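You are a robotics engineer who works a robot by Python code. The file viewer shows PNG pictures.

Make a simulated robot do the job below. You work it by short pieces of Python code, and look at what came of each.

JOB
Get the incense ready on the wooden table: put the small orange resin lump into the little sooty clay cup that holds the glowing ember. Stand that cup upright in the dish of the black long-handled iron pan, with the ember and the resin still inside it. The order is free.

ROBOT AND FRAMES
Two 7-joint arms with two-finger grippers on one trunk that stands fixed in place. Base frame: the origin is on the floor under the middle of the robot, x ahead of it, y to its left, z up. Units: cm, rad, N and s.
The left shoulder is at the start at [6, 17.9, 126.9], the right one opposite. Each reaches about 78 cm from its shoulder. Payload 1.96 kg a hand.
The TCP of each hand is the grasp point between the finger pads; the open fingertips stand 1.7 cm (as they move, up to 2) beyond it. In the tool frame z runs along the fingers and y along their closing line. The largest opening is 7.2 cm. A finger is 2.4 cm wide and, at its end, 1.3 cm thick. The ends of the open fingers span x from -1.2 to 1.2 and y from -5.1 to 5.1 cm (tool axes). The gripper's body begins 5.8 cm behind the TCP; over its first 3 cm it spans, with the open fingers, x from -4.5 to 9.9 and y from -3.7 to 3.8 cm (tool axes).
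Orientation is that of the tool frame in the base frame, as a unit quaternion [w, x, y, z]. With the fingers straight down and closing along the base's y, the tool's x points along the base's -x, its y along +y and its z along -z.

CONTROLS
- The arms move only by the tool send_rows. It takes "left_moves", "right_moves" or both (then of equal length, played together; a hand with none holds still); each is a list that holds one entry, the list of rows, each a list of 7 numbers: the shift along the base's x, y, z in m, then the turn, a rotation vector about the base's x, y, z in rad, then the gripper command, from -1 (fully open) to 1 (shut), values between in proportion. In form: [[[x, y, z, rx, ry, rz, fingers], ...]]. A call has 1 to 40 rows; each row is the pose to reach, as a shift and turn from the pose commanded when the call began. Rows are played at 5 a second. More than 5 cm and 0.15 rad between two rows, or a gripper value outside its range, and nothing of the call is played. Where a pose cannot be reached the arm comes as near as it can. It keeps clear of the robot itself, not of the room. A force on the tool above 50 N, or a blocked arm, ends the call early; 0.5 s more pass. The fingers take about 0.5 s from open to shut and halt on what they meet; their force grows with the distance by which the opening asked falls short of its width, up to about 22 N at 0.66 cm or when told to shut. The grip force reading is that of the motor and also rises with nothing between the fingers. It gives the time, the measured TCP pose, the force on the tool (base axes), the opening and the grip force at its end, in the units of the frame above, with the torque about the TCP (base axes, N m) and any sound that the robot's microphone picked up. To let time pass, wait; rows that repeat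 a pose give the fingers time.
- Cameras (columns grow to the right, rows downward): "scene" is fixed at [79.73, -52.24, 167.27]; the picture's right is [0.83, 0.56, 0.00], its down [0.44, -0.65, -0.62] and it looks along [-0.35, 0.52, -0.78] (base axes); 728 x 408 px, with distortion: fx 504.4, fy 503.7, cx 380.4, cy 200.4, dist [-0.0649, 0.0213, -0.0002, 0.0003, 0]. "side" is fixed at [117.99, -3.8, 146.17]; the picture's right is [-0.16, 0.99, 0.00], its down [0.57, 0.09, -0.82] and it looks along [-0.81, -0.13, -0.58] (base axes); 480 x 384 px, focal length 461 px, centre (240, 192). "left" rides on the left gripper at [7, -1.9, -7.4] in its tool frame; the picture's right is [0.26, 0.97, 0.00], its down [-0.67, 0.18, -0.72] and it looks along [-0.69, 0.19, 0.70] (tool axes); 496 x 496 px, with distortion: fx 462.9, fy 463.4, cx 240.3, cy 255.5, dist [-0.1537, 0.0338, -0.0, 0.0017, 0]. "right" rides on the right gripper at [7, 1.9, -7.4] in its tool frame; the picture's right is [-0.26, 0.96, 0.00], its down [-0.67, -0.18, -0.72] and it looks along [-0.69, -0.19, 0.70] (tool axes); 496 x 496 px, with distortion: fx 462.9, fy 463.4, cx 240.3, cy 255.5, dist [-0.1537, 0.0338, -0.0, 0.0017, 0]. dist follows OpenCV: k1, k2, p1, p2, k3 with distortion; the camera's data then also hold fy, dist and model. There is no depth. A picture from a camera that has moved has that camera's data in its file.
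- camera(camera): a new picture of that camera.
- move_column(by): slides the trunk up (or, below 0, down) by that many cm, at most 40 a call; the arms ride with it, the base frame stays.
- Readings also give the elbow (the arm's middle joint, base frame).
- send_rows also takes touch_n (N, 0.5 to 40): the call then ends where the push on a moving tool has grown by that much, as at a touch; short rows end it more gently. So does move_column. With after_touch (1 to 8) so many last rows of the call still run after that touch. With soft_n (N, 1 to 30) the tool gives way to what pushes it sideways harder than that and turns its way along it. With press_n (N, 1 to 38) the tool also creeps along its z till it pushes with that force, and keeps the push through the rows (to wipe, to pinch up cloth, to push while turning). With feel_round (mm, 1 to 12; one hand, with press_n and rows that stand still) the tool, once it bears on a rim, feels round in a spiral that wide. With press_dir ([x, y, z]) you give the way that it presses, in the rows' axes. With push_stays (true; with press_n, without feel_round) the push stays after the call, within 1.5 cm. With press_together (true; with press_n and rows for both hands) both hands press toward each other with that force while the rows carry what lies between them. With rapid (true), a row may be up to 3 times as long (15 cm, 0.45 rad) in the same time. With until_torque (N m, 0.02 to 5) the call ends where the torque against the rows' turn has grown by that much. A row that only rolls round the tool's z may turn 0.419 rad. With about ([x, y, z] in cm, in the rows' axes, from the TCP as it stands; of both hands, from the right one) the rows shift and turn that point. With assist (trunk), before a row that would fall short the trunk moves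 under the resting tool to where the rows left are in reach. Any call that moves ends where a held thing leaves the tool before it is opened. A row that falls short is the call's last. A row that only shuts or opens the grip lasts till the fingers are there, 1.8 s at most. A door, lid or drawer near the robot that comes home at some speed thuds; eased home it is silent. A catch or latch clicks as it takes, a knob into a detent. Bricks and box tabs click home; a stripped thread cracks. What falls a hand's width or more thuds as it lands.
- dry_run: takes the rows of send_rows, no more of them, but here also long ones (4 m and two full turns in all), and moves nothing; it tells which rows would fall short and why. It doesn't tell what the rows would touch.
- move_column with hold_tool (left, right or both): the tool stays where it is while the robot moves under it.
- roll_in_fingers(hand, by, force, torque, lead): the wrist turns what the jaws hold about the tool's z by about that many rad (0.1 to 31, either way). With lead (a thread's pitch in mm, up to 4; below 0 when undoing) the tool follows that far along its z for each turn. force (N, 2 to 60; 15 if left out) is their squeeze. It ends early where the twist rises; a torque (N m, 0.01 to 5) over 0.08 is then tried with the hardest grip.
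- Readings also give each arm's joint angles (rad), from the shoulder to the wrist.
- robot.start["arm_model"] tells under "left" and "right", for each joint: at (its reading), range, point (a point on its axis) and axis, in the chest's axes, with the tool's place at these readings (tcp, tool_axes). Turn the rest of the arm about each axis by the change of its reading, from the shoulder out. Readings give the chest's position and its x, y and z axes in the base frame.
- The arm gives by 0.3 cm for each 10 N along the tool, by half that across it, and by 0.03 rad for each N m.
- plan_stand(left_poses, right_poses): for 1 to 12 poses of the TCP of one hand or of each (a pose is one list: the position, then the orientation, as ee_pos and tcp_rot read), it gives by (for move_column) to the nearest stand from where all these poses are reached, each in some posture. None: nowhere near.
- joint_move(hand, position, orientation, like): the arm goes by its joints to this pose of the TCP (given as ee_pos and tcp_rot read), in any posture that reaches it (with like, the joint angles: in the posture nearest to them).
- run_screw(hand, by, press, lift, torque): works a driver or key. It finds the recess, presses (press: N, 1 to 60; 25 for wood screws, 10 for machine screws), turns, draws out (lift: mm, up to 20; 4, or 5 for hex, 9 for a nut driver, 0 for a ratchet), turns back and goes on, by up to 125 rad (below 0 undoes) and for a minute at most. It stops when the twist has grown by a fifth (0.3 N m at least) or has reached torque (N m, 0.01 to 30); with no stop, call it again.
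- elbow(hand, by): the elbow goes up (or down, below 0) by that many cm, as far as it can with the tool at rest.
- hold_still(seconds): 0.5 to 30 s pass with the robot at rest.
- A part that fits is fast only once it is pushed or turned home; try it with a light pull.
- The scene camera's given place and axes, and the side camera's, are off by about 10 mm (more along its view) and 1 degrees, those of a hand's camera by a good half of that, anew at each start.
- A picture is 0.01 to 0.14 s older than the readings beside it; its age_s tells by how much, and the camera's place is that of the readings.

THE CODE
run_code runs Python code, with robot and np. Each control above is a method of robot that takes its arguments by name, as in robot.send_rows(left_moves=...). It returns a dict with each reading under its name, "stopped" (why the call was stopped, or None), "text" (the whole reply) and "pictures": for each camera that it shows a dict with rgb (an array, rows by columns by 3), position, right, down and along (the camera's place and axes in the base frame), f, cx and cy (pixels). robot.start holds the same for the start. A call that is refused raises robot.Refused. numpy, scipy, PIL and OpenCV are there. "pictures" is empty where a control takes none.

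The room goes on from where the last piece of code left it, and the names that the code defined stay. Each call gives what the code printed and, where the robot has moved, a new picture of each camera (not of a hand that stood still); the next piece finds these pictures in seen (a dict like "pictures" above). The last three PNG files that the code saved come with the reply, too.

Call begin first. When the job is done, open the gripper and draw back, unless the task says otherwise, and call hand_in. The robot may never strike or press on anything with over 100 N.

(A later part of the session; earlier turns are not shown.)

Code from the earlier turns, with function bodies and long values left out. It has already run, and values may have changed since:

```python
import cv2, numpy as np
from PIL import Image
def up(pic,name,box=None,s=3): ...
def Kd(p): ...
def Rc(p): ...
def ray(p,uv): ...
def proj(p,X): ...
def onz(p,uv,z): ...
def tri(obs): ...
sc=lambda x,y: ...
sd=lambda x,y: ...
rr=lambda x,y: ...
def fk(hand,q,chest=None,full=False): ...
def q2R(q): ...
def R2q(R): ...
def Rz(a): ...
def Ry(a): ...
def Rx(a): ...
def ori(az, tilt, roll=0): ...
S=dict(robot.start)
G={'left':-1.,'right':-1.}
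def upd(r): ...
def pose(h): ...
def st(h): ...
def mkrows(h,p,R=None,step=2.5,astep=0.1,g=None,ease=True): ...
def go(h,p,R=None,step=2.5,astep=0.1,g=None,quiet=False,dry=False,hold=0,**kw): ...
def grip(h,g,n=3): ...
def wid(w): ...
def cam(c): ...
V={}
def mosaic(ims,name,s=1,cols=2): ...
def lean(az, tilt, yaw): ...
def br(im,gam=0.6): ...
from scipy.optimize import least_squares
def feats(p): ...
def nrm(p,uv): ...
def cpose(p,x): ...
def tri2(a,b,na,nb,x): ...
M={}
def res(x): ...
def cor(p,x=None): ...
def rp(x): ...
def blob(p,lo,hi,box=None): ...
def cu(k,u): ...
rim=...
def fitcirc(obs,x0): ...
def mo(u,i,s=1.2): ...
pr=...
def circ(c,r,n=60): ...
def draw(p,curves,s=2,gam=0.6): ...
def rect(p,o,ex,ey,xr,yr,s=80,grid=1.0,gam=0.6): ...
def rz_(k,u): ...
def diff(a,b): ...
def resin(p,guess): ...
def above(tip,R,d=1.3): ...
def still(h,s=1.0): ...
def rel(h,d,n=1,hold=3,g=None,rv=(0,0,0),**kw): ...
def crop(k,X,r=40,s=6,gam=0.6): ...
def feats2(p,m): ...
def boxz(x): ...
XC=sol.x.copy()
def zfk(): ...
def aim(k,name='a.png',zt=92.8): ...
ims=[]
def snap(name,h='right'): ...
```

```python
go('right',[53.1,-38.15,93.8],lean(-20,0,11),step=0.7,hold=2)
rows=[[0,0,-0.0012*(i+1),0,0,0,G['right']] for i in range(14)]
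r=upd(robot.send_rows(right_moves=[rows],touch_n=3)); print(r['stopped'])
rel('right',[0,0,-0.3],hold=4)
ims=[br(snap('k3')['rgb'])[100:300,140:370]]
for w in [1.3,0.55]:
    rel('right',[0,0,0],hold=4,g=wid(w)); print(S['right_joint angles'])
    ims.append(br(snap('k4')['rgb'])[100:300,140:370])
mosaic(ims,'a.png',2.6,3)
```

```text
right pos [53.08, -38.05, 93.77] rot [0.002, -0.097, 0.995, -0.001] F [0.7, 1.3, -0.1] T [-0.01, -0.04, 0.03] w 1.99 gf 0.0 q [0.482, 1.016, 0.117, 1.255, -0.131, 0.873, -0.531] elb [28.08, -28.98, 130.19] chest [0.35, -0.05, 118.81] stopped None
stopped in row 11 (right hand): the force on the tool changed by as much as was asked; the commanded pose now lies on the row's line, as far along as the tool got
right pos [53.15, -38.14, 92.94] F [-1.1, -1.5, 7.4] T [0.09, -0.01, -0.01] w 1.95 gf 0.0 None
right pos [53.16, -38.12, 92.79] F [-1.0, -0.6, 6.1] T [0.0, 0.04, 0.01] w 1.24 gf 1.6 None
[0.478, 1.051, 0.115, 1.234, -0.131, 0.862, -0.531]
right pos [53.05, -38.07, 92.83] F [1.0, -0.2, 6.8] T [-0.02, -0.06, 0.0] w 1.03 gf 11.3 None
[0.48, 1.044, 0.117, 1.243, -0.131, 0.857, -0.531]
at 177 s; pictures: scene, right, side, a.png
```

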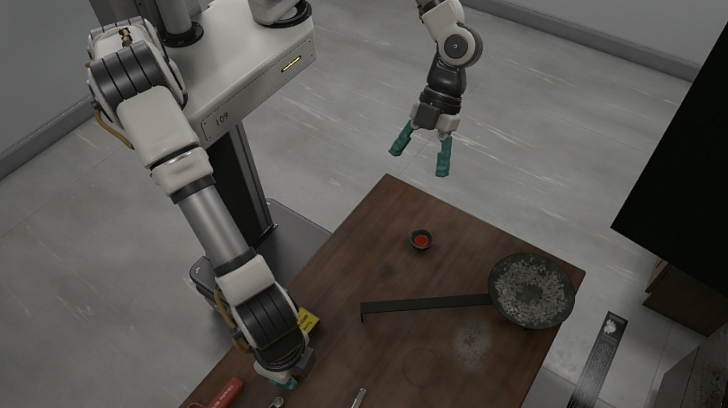

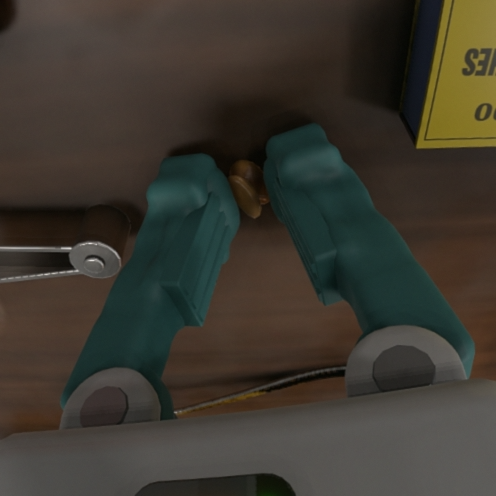

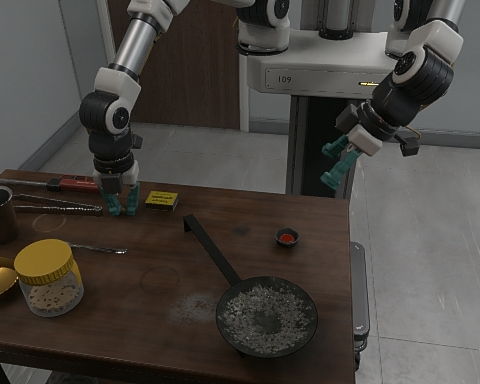

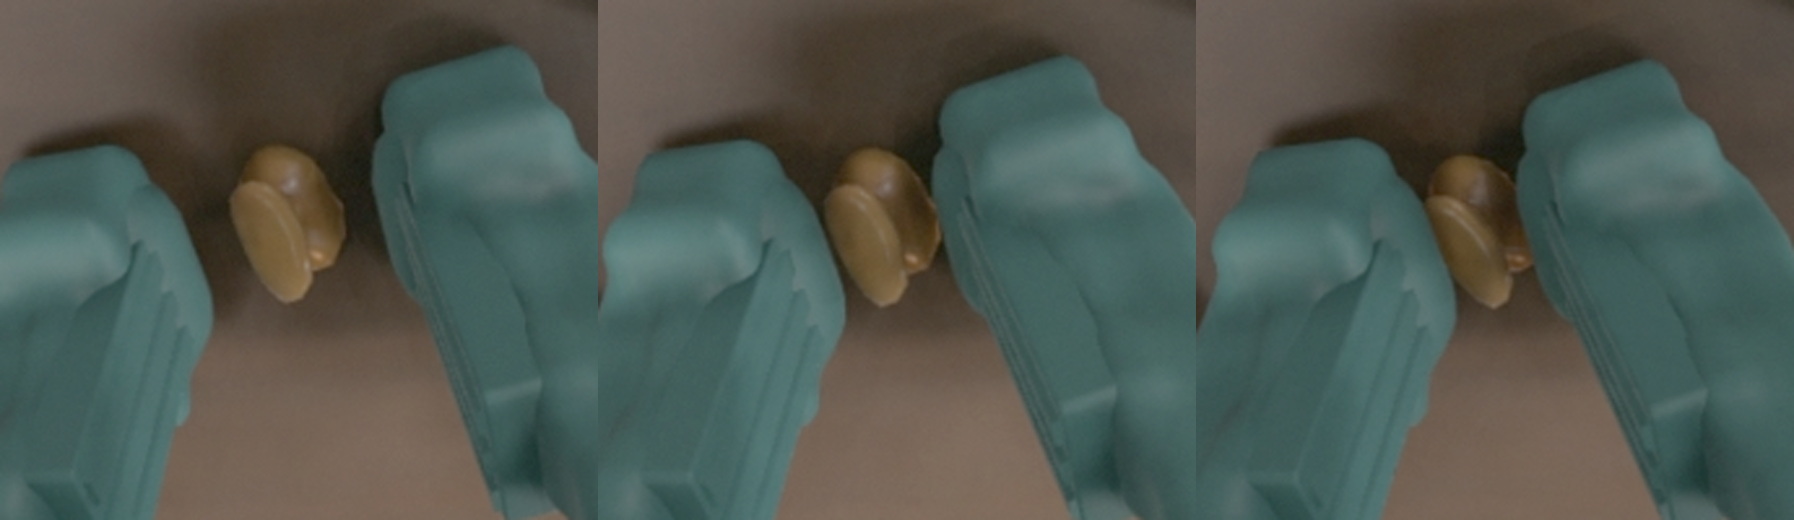

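```python
ims=[]
for d in [0.25,0.25,0.7]:
    rel('right',[0,0,d],n=3,hold=4)
    ims.append(br(snap('k5')['rgb'])[100:300,140:370])
    if S['stopped'] or S['right_finger_force']<2: break
mosaic(ims,'a.png',2.6,3)
```

```text
right pos [53.05, -38.09, 92.84] F [0.9, 0.7, 2.7] T [0.01, -0.01, 0.0] w 1.03 gf 10.7 None
right pos [53.22, -38.16, 93.11] F [-1.0, 0.6, 0.9] T [0.0, 0.03, -0.01] w 0.75 gf 6.8 None
right pos [53.12, -38.2, 93.68] F [0.7, -0.5, -0.3] T [0.01, 0.0, 0.0] w 0.63 gf 2.9 None
at 182 s; pictures: scene, right, side, a.png
```

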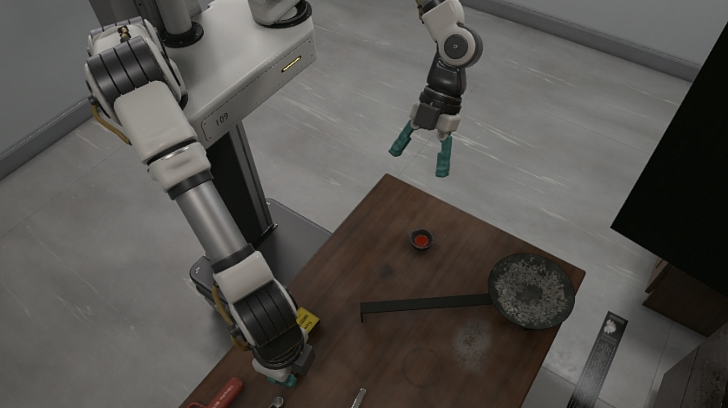

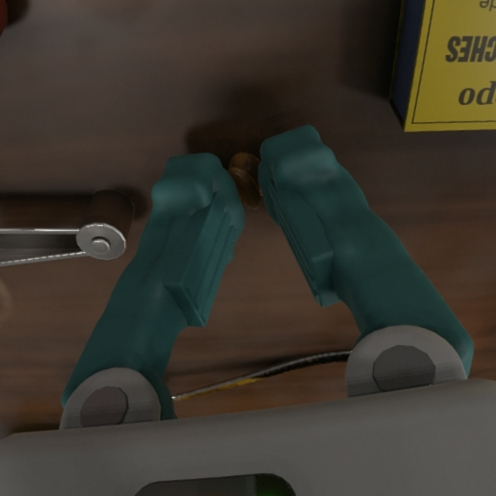

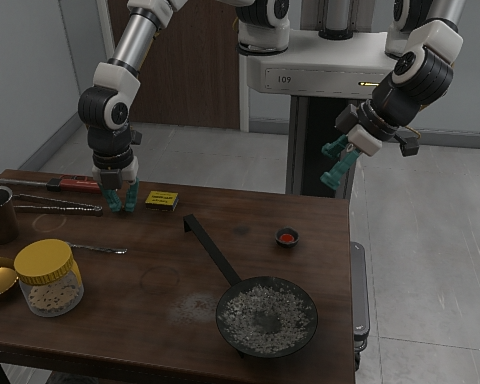

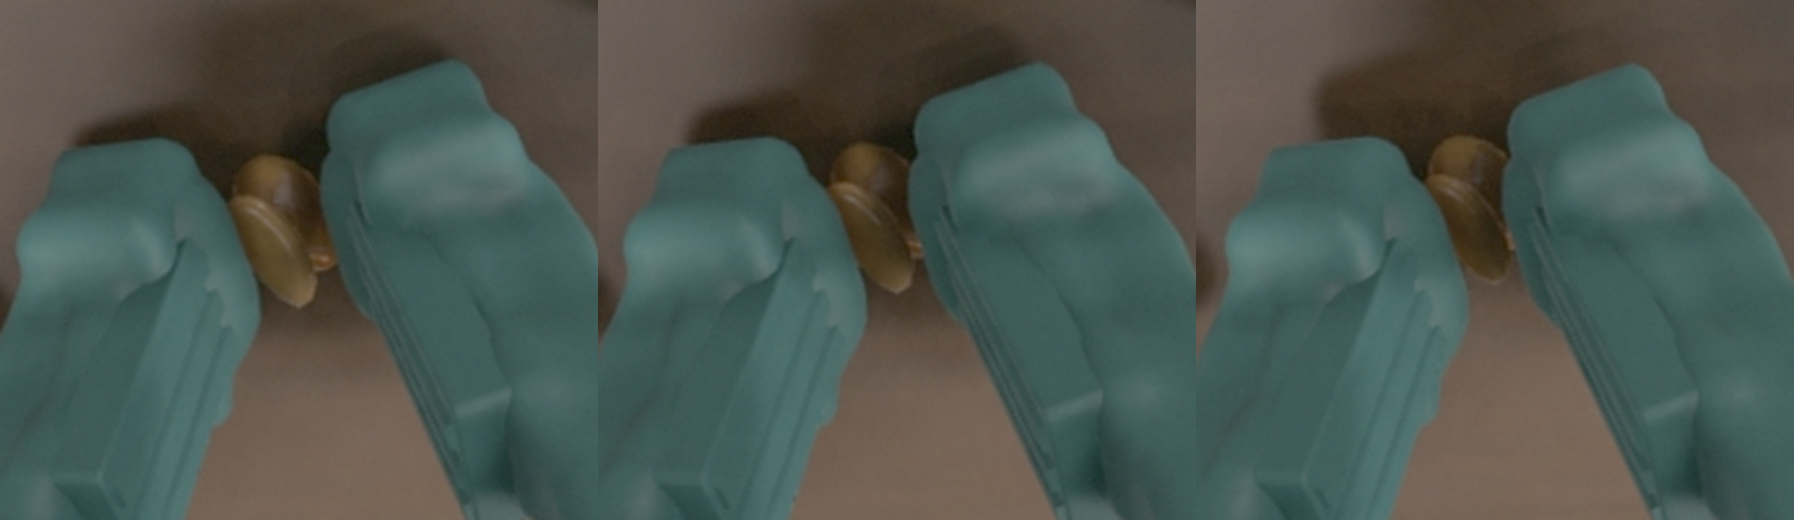

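```python
ims=[]
for i in range(3):
    still('right',2)
    ims.append(br(snap('k5')['rgb'],.5)[100:300,140:370])
mosaic(ims,'a.png',2.6,3)
s=cam('side');up({'rgb':br(s['rgb'])},'b.png',(90,170,170,230),10)
```

```text
right pos [53.12, -38.2, 93.67] F [-0.1, 0.1, -0.6] T [0.01, -0.01, -0.02] w 0.63 gf 2.2
right pos [53.12, -38.2, 93.67] F [1.2, -0.6, -0.4] T [0.01, -0.01, 0.02] w 0.63 gf 2.8
right pos [53.12, -38.2, 93.67] F [0.8, -0.2, -0.2] T [0.03, 0.0, 0.02] w 0.63 gf 2.4
at 188 s; pictures: scene, side, a.png, b.png
```

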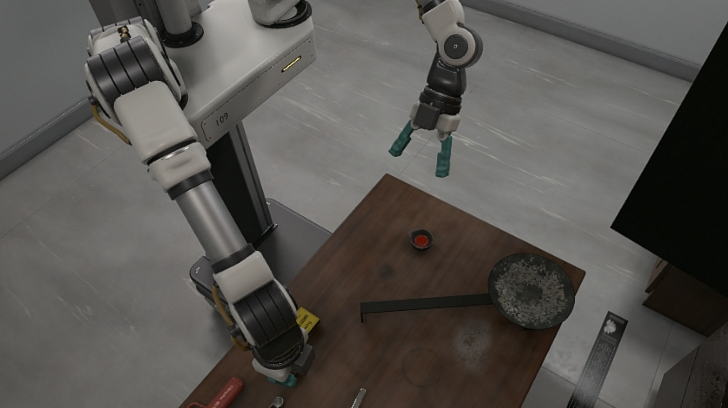

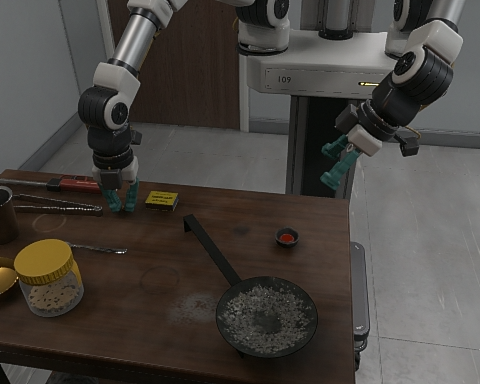

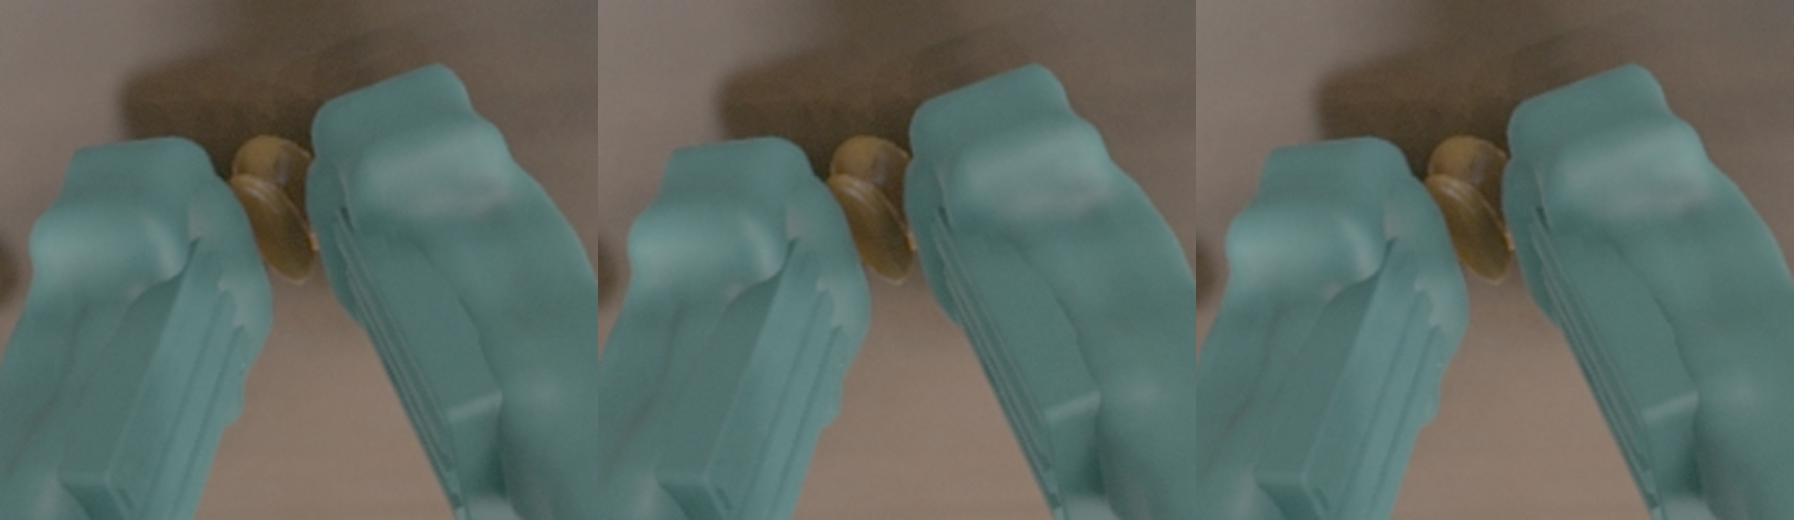

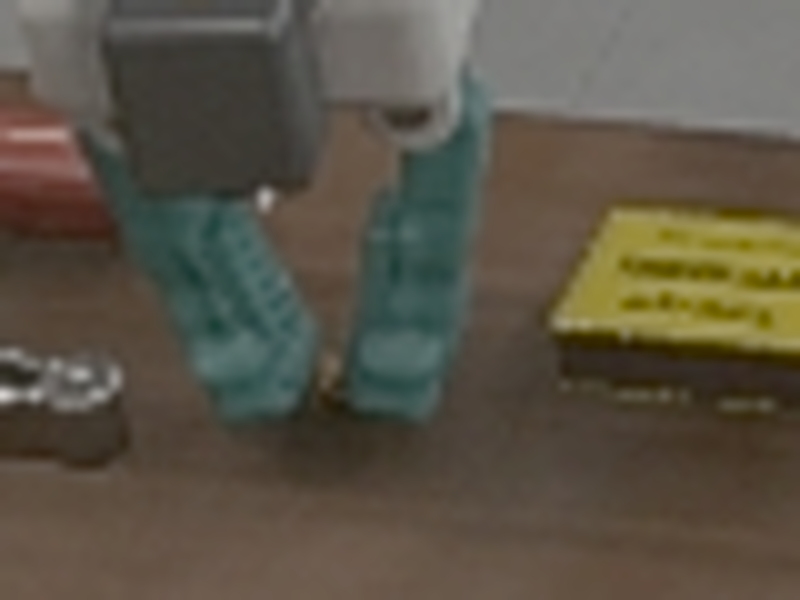

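```python
ims=[]
RC=pose('right')[1]
for tgt in [[53.3,-38.1,95.2],[53.0,-30,95.3],[52.2,-25,95.4],[52.2,-18,95.4]]:
    go('right',tgt,RC,step=0.8)
    ims.append(br(snap('k5')['rgb'],.5)[100:300,140:370])
    if S['stopped'] or S['right_grip_width']<0.58: break
mosaic(ims,'a.png',2.6,2)
```

```text
right pos [53.3, -38.05, 95.31] rot [-0.001, -0.096, 0.995, 0.001] F [-0.2, 0.2, 0.0] T [0.0, 0.01, 0.01] w 0.63 gf 2.8 q [0.48, 0.991, 0.12, 1.251, -0.126, 0.904, -0.531] elb [27.91, -28.62, 130.95] chest [0.34, -0.05, 118.82] stopped None
right pos [52.99, -29.91, 95.19] rot [-0.001, -0.096, 0.995, 0.001] F [-0.7, -0.7, 0.6] T [-0.01, 0.0, -0.01] w 0.63 gf 2.4 q [0.337, 0.892, 0.119, 1.44, -0.126, 0.813, -0.368] elb [28.08, -25.2, 133.3] chest [0.35, -0.03, 118.82] stopped None
right pos [52.18, -24.96, 95.45] rot [-0.001, -0.097, 0.995, 0.0] F [-0.1, 0.0, -0.4] T [0.02, -0.01, -0.04] w 0.63 gf 2.6 q [0.243, 0.834, 0.119, 1.545, -0.126, 0.768, -0.267] elb [27.42, -22.95, 134.55] chest [0.35, -0.01, 118.82] stopped None
right pos [52.21, -18.03, 95.53] rot [-0.001, -0.096, 0.995, 0.0] F [-0.4, 0.1, 0.5] T [-0.02, 0.03, 0.01] w 0.63 gf 3.1 q [0.096, 0.819, 0.12, 1.574, -0.127, 0.752, -0.115] elb [27.84, -19.62, 134.89] chest [0.35, 0.01, 118.82] stopped None
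at 197 s; pictures: scene, right, side, a.png
```

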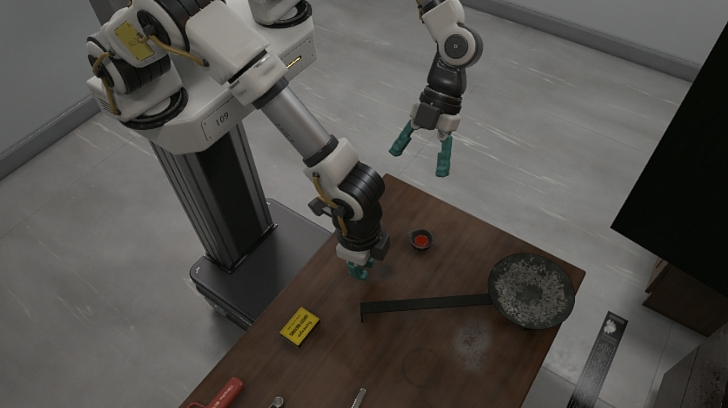

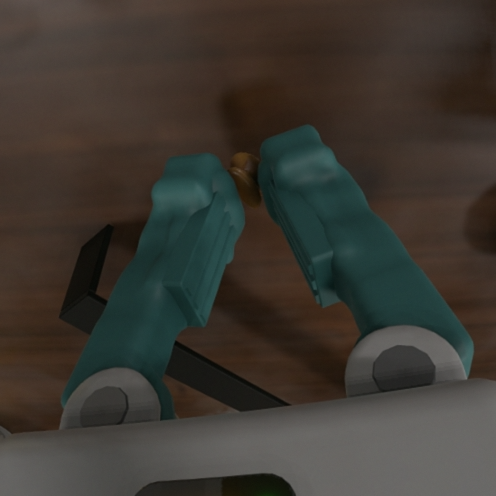

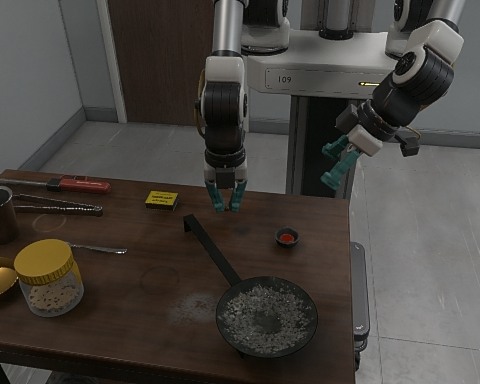

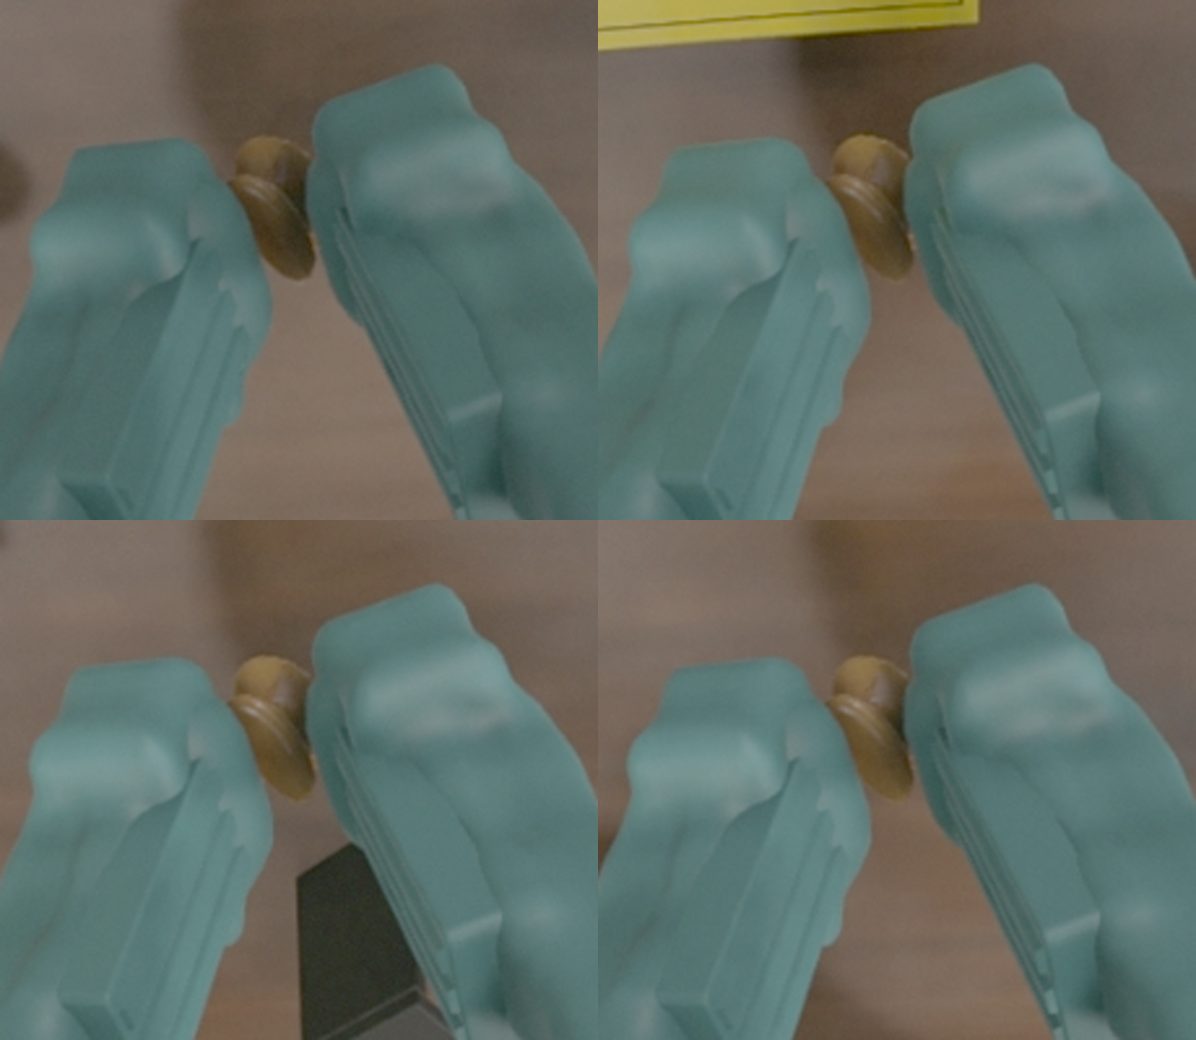

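```python
go('left',[54,8,99],ori(-90,35))
go('right',[54.5,-8,98],RC,step=0.8)
snap('u0');snap('L5','left')
print('ember',tri([(cor(V[k]),cu(k,u)) for k,u in dict(c0=(355,376),c1=(1050,355),c2=(365,1066),c3=(1048,1077)).items()]+[(cor(V['g43b']),(220,135))]))
x,e=fitcirc([(cor(V[k]),cu(k,u)) for k in rim for u in rim[k]],[57,-6,93,2]);print(x,e)
Image.fromarray(draw(cor(V['u0']),[circ(x[:3],x[3])],2.5)).save('a.png')
Image.fromarray(draw(V['L5'],[circ(x[:3],x[3])],2.5)).save('b.png')
```

```text
left pos [53.97, 8.03, 99.05] rot [0.212, 0.675, 0.674, -0.211] F [-0.3, 0.2, -0.4] T [0.01, -0.01, -0.03] w 7.24 gf 0.1 q [0.269, 0.897, 0.354, 1.477, 0.442, 0.871, -1.913] elb [28.55, 22.88, 133.06] chest [0.36, -0.08, 119.02] stopped None
right pos [54.6, -7.95, 97.78] rot [0.001, -0.097, 0.995, 0.002] F [0.8, 0.6, -0.1] T [0.0, 0.01, 0.0] w 0.63 gf 3.0 q [-0.11, 0.862, 0.129, 1.398, -0.122, 0.881, 0.079] elb [28.15, -14.81, 134.02] chest [0.37, -0.05, 119.02] stopped None
ember (array([57.11, -6.62, 91.79]), [0.15, 0.15, 0.05, 0.14, 0.09])
[57.047 -6.606 92.404  2.153] 0.09426035288295352
at 203 s; pictures: scene, right, left, side, a.png, b.png
```

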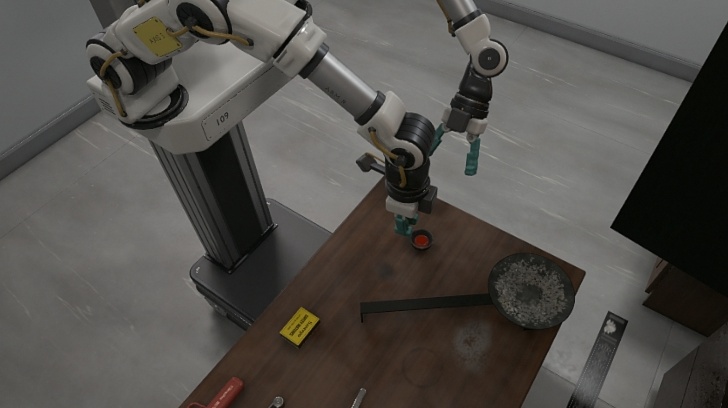

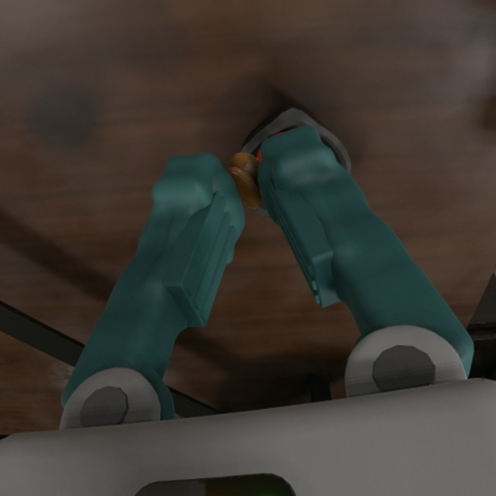

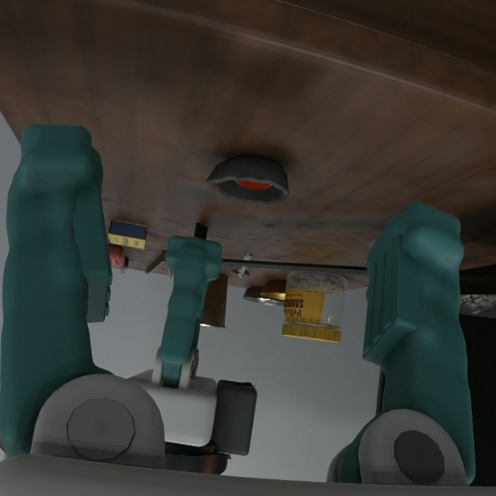

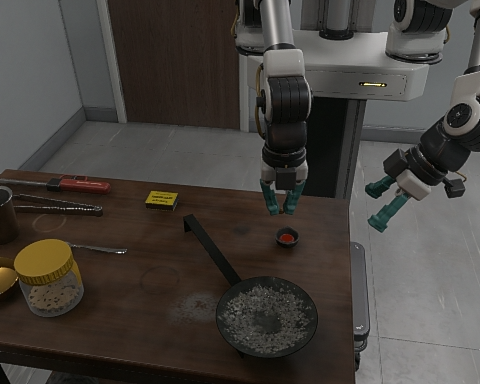

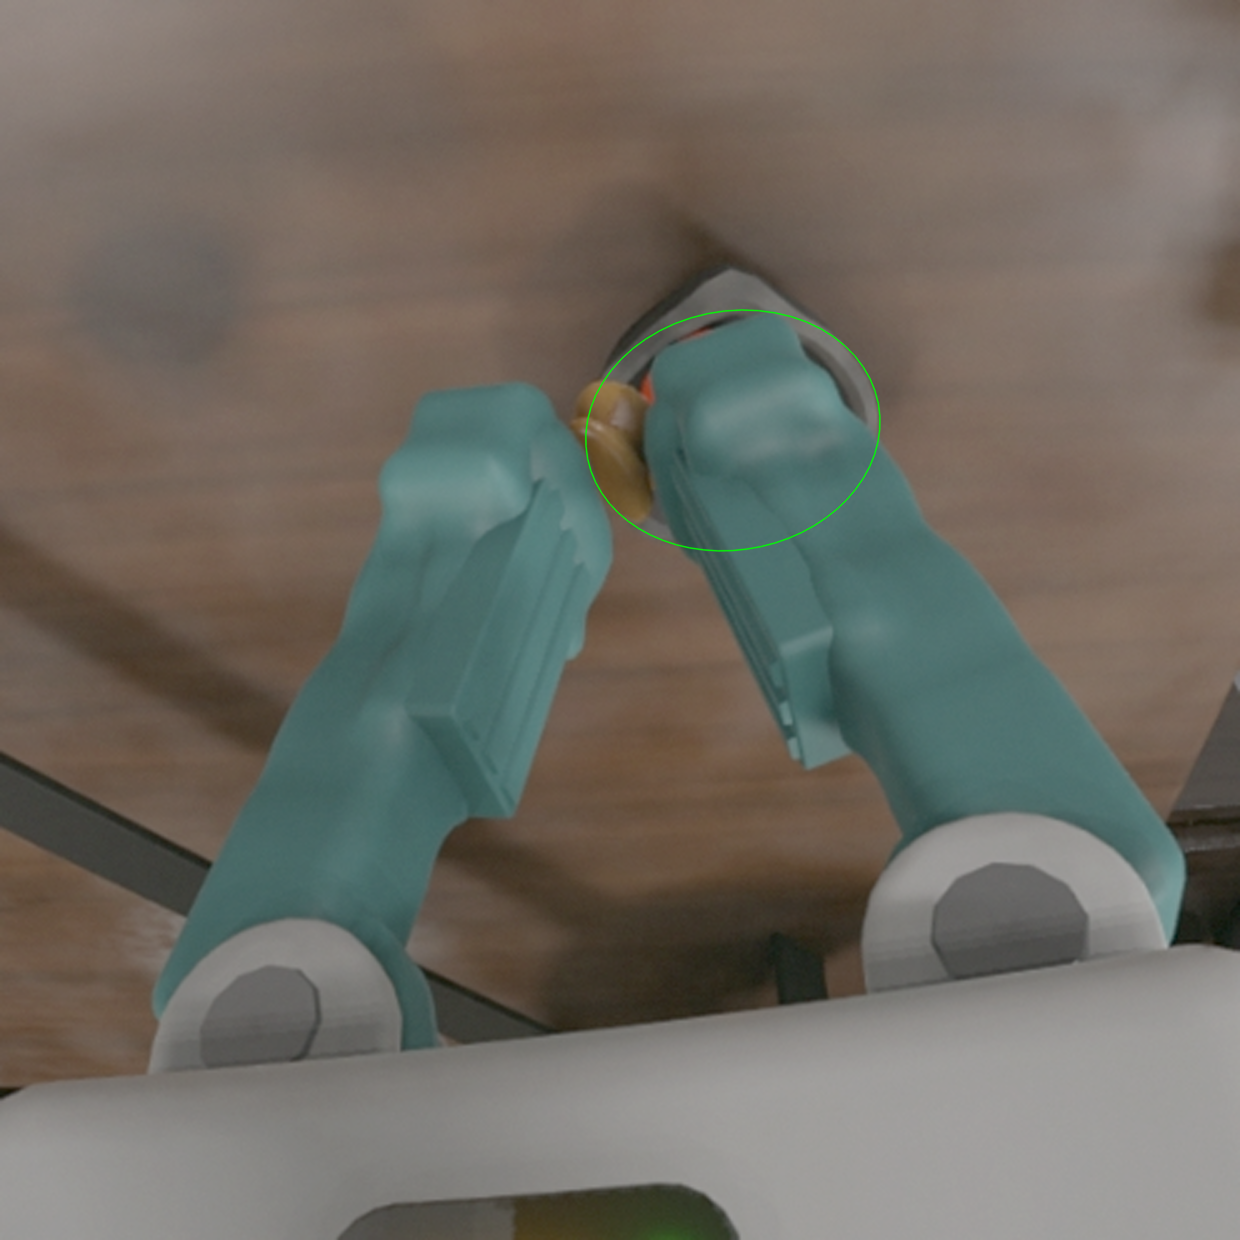

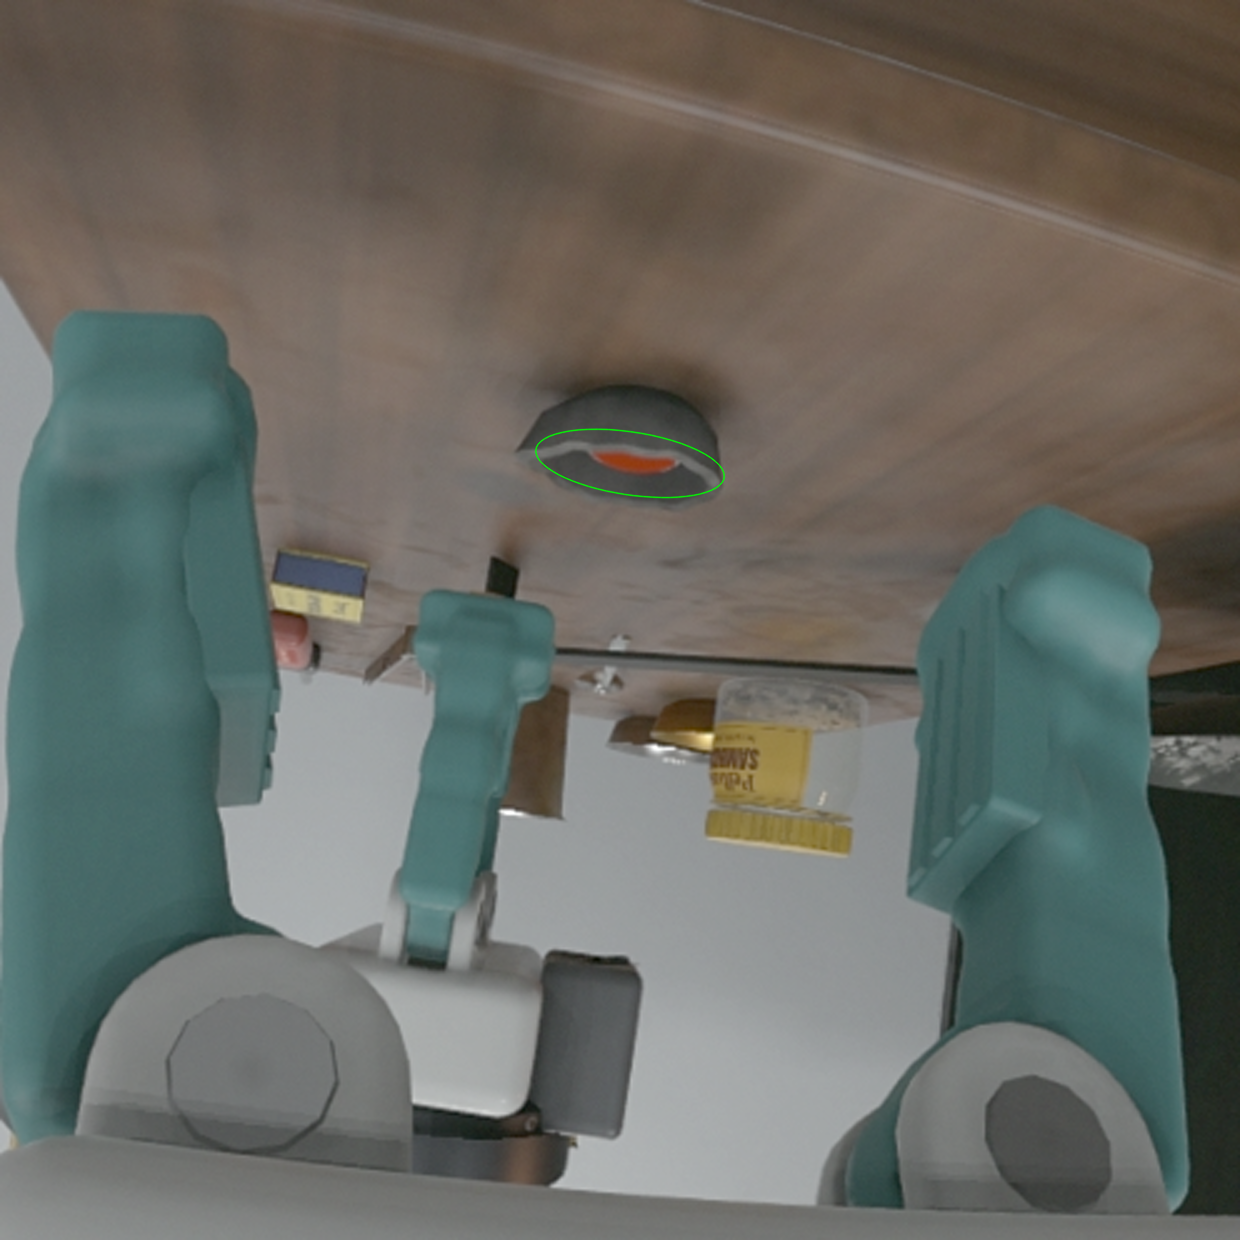

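```python
go('right',[57.05,-6.6,96.2],RC,step=0.6)
go('right',[57.05,-6.6,95.3],RC,step=0.25,touch_n=3,hold=1)
snap('u1');snap('L6','left')
tp,TR=pose('right')
Image.fromarray(rect(V['L6'],[57.05,-6.6,0],[1,0,0],[0,0,-1],(-4,4),(-98,-89.5),s=100)).save('a.png')
Image.fromarray(draw(cor(V['u1']),[circ([57.05,-6.6,92.45],2.15)],4)[320:1100,500:1600]).save('b.png')
```

```text
right pos [56.99, -6.64, 96.34] rot [-0.002, -0.097, 0.995, 0.0] F [-0.1, 0.3, 0.1] T [0.02, 0.02, 0.03] w 0.63 gf 2.7 q [-0.143, 0.997, 0.124, 1.203, -0.127, 0.951, 0.091] elb [30.19, -13.92, 130.49] chest [0.37, -0.05, 119.02] stopped None
right pos [57.13, -6.63, 95.33] rot [0.002, -0.092, 0.996, 0.002] F [-0.4, -0.6, -0.1] T [-0.01, 0.02, 0.01] w 0.63 gf 2.7 q [-0.143, 1.019, 0.12, 1.199, -0.126, 0.925, 0.098] elb [30.43, -14.23, 129.97] chest [0.38, -0.05, 119.02] stopped None
at 208 s; pictures: scene, right, side, a.png, b.png
```

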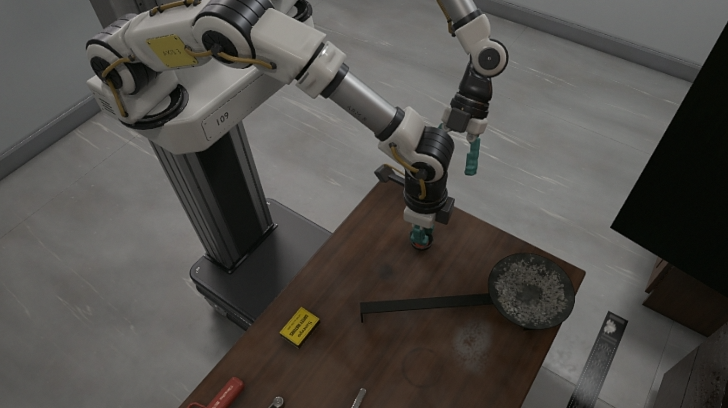

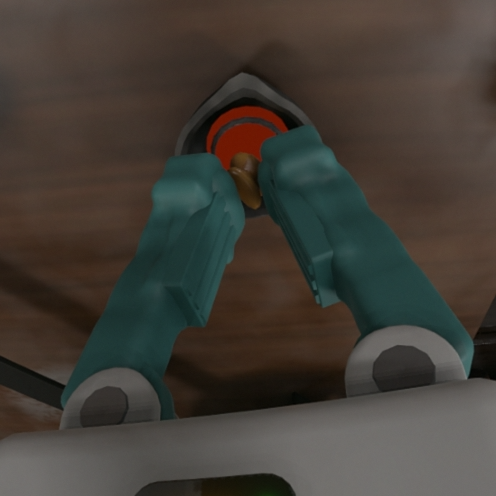

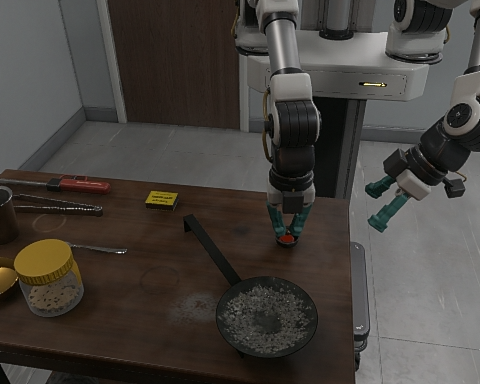

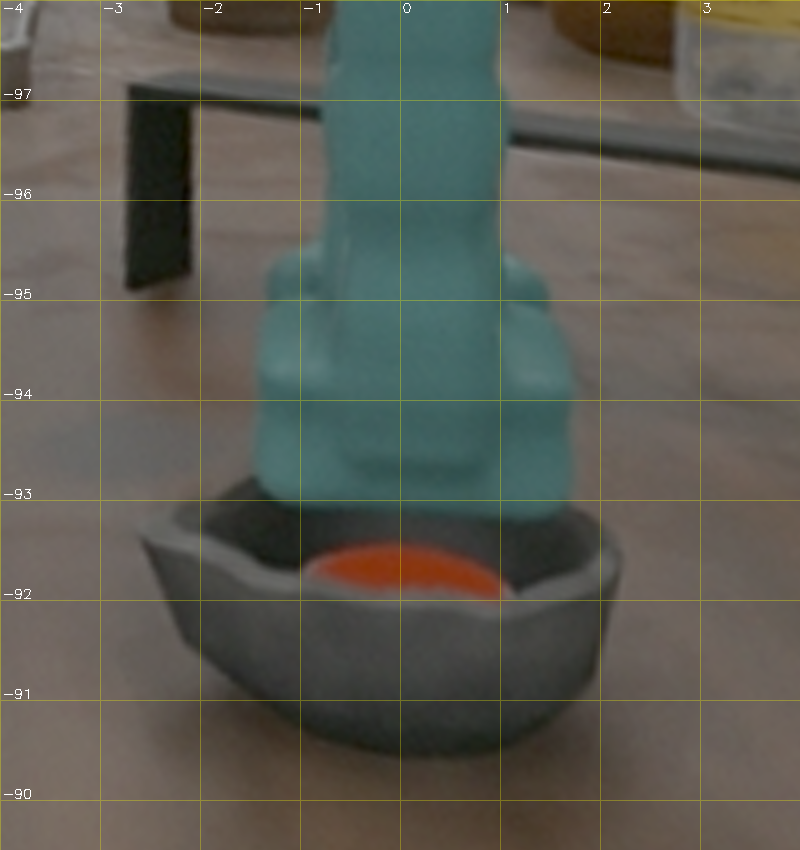

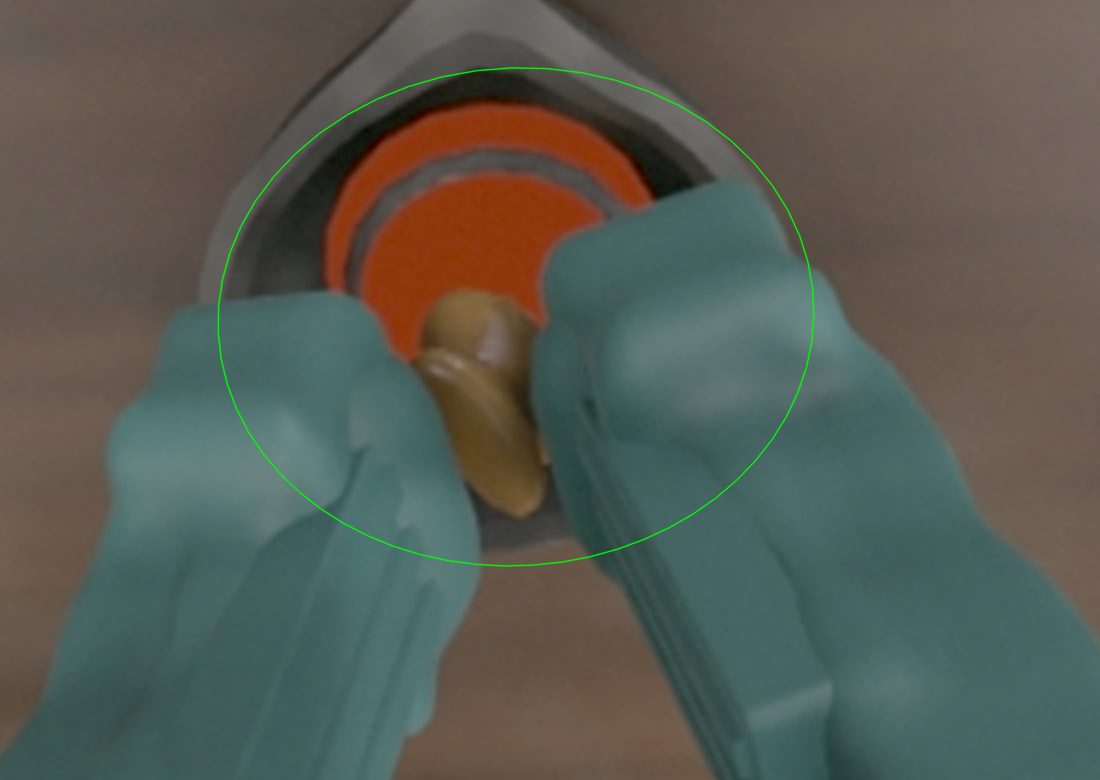

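```python
rel('right',[-0.05,-0.05,-0.45],n=4,hold=3,touch_n=3)
ims=[br(snap('u2')['rgb'],.6)[50:270,130:370]]
rel('right',[0,0,0],hold=5,g=wid(1.3))
ims.append(br(snap('u3')['rgb'],.6)[50:270,130:370])
mosaic(ims,'a.png',3,2)
```

```text
right pos [56.91, -6.45, 94.87] F [-0.4, -1.0, 0.5] T [0.01, 0.0, -0.01] w 0.63 gf 2.6 None
right pos [56.96, -6.46, 94.87] F [0.6, 0.4, -0.1] T [0.01, 0.04, 0.01] w 1.34 gf 0.2 None
at 211 s; pictures: scene, right, side, a.png
```

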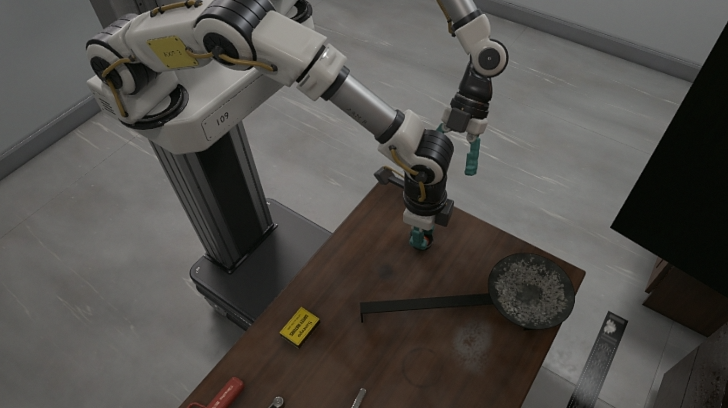

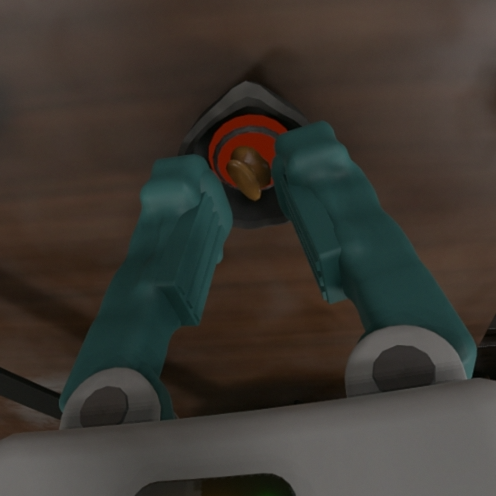

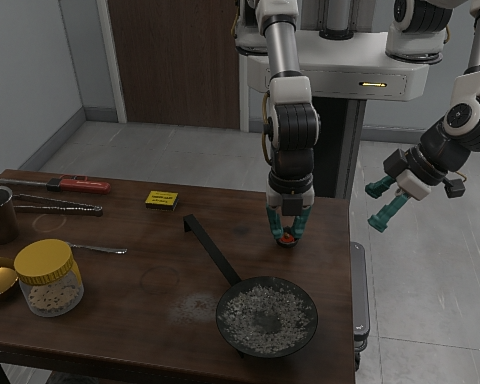

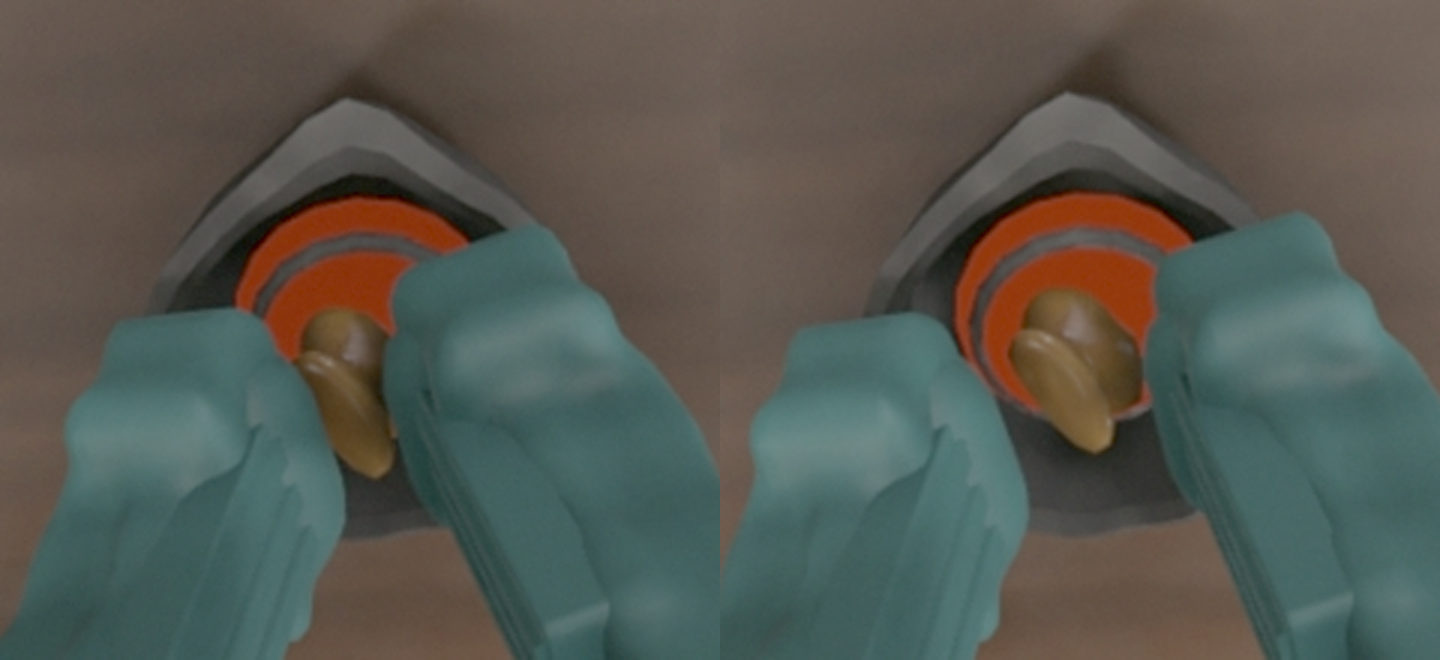

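```python
rel('right',[0,0,1.2],n=4,hold=1)
go('right',[54,-7,101],lean(10,10,10),g=wid(5.6))
snap('u4');snap('L7','left')
Image.fromarray(rect(V['L7'],[57.05,-6.6,0],[1,0,0],[0,0,-1],(-4,4),(-95,-89.5),s=120)).save('a.png')
x,e=fitcirc([(cor(V[k]),mo(u,i)) for (k,i),us in pr.items() for u in us],[77.7,-7,96,7]);print('pan rim',x,e)
pts=[]
for (a,b),(na,nb) in M.items():
    X,e,ta,tb,nn=tri2(a,b,na,nb,XC); ok=(abs(e)<1)&(nn>0.2)&(ta<45); pts.append(X[ok])
pts=np.vstack(pts);pp=pts[np.hypot(pts[:,0]-77.7,pts[:,1]+7.2)<8]
so=least_squares(rp,[77.7,-7.2,95.5,0.03],loss='soft_l1',f_scale=0.1);print(so.x)
rad=np.hypot(pp[:,0]-so.x[0],pp[:,1]-so.x[1])
for r0 in np.arange(0,8,0.5):
    m=(rad>=r0)&(rad<r0+.5)
    if m.sum(): print(r0,m.sum(),np.percentile(pp[m,2],[20,50,80]))
```

```text
right pos [56.95, -6.54, 96.01] F [0.6, 0.5, 0.2] T [-0.01, 0.0, 0.02] w 1.34 gf 0.1 None
right pos [53.9, -7.21, 101.07] rot [0.086, -0.088, 0.992, 0.009] F [0.5, 0.0, -0.2] T [0.0, 0.0, -0.01] w 5.59 gf 0.0 q [-0.131, 0.691, 0.119, 1.599, -0.127, 0.684, 0.133] elb [25.71, -14.78, 137.47] chest [0.33, -0.05, 119.02] stopped None
pan rim [78.024 -7.818 96.033  6.851] 0.12633621392883598
[77.792 -7.645 94.212  0.039]
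0.5 3 [94.106 94.178 94.182]
1.0 6 [94.175 94.277 94.316]
1.5 27 [94.207 94.323 94.475]
2.0 91 [94.268 94.37  94.569]
2.5 77 [94.359 94.469 94.705]
3.0 107 [94.491 94.6   94.854]
3.5 161 [94.602 94.768 94.988]
4.0 217 [94.79  94.934 95.178]
4.5 245 [94.941 95.083 95.285]
5.0 258 [95.154 95.302 95.517]
5.5 219 [95.297 95.453 95.615]
6.0 75 [95.482 95.634 95.771]
6.5 26 [95.861 95.933 96.149]
7.0 2 [95.892 95.902 95.912]
at 214 s; pictures: scene, right, side, a.png
```

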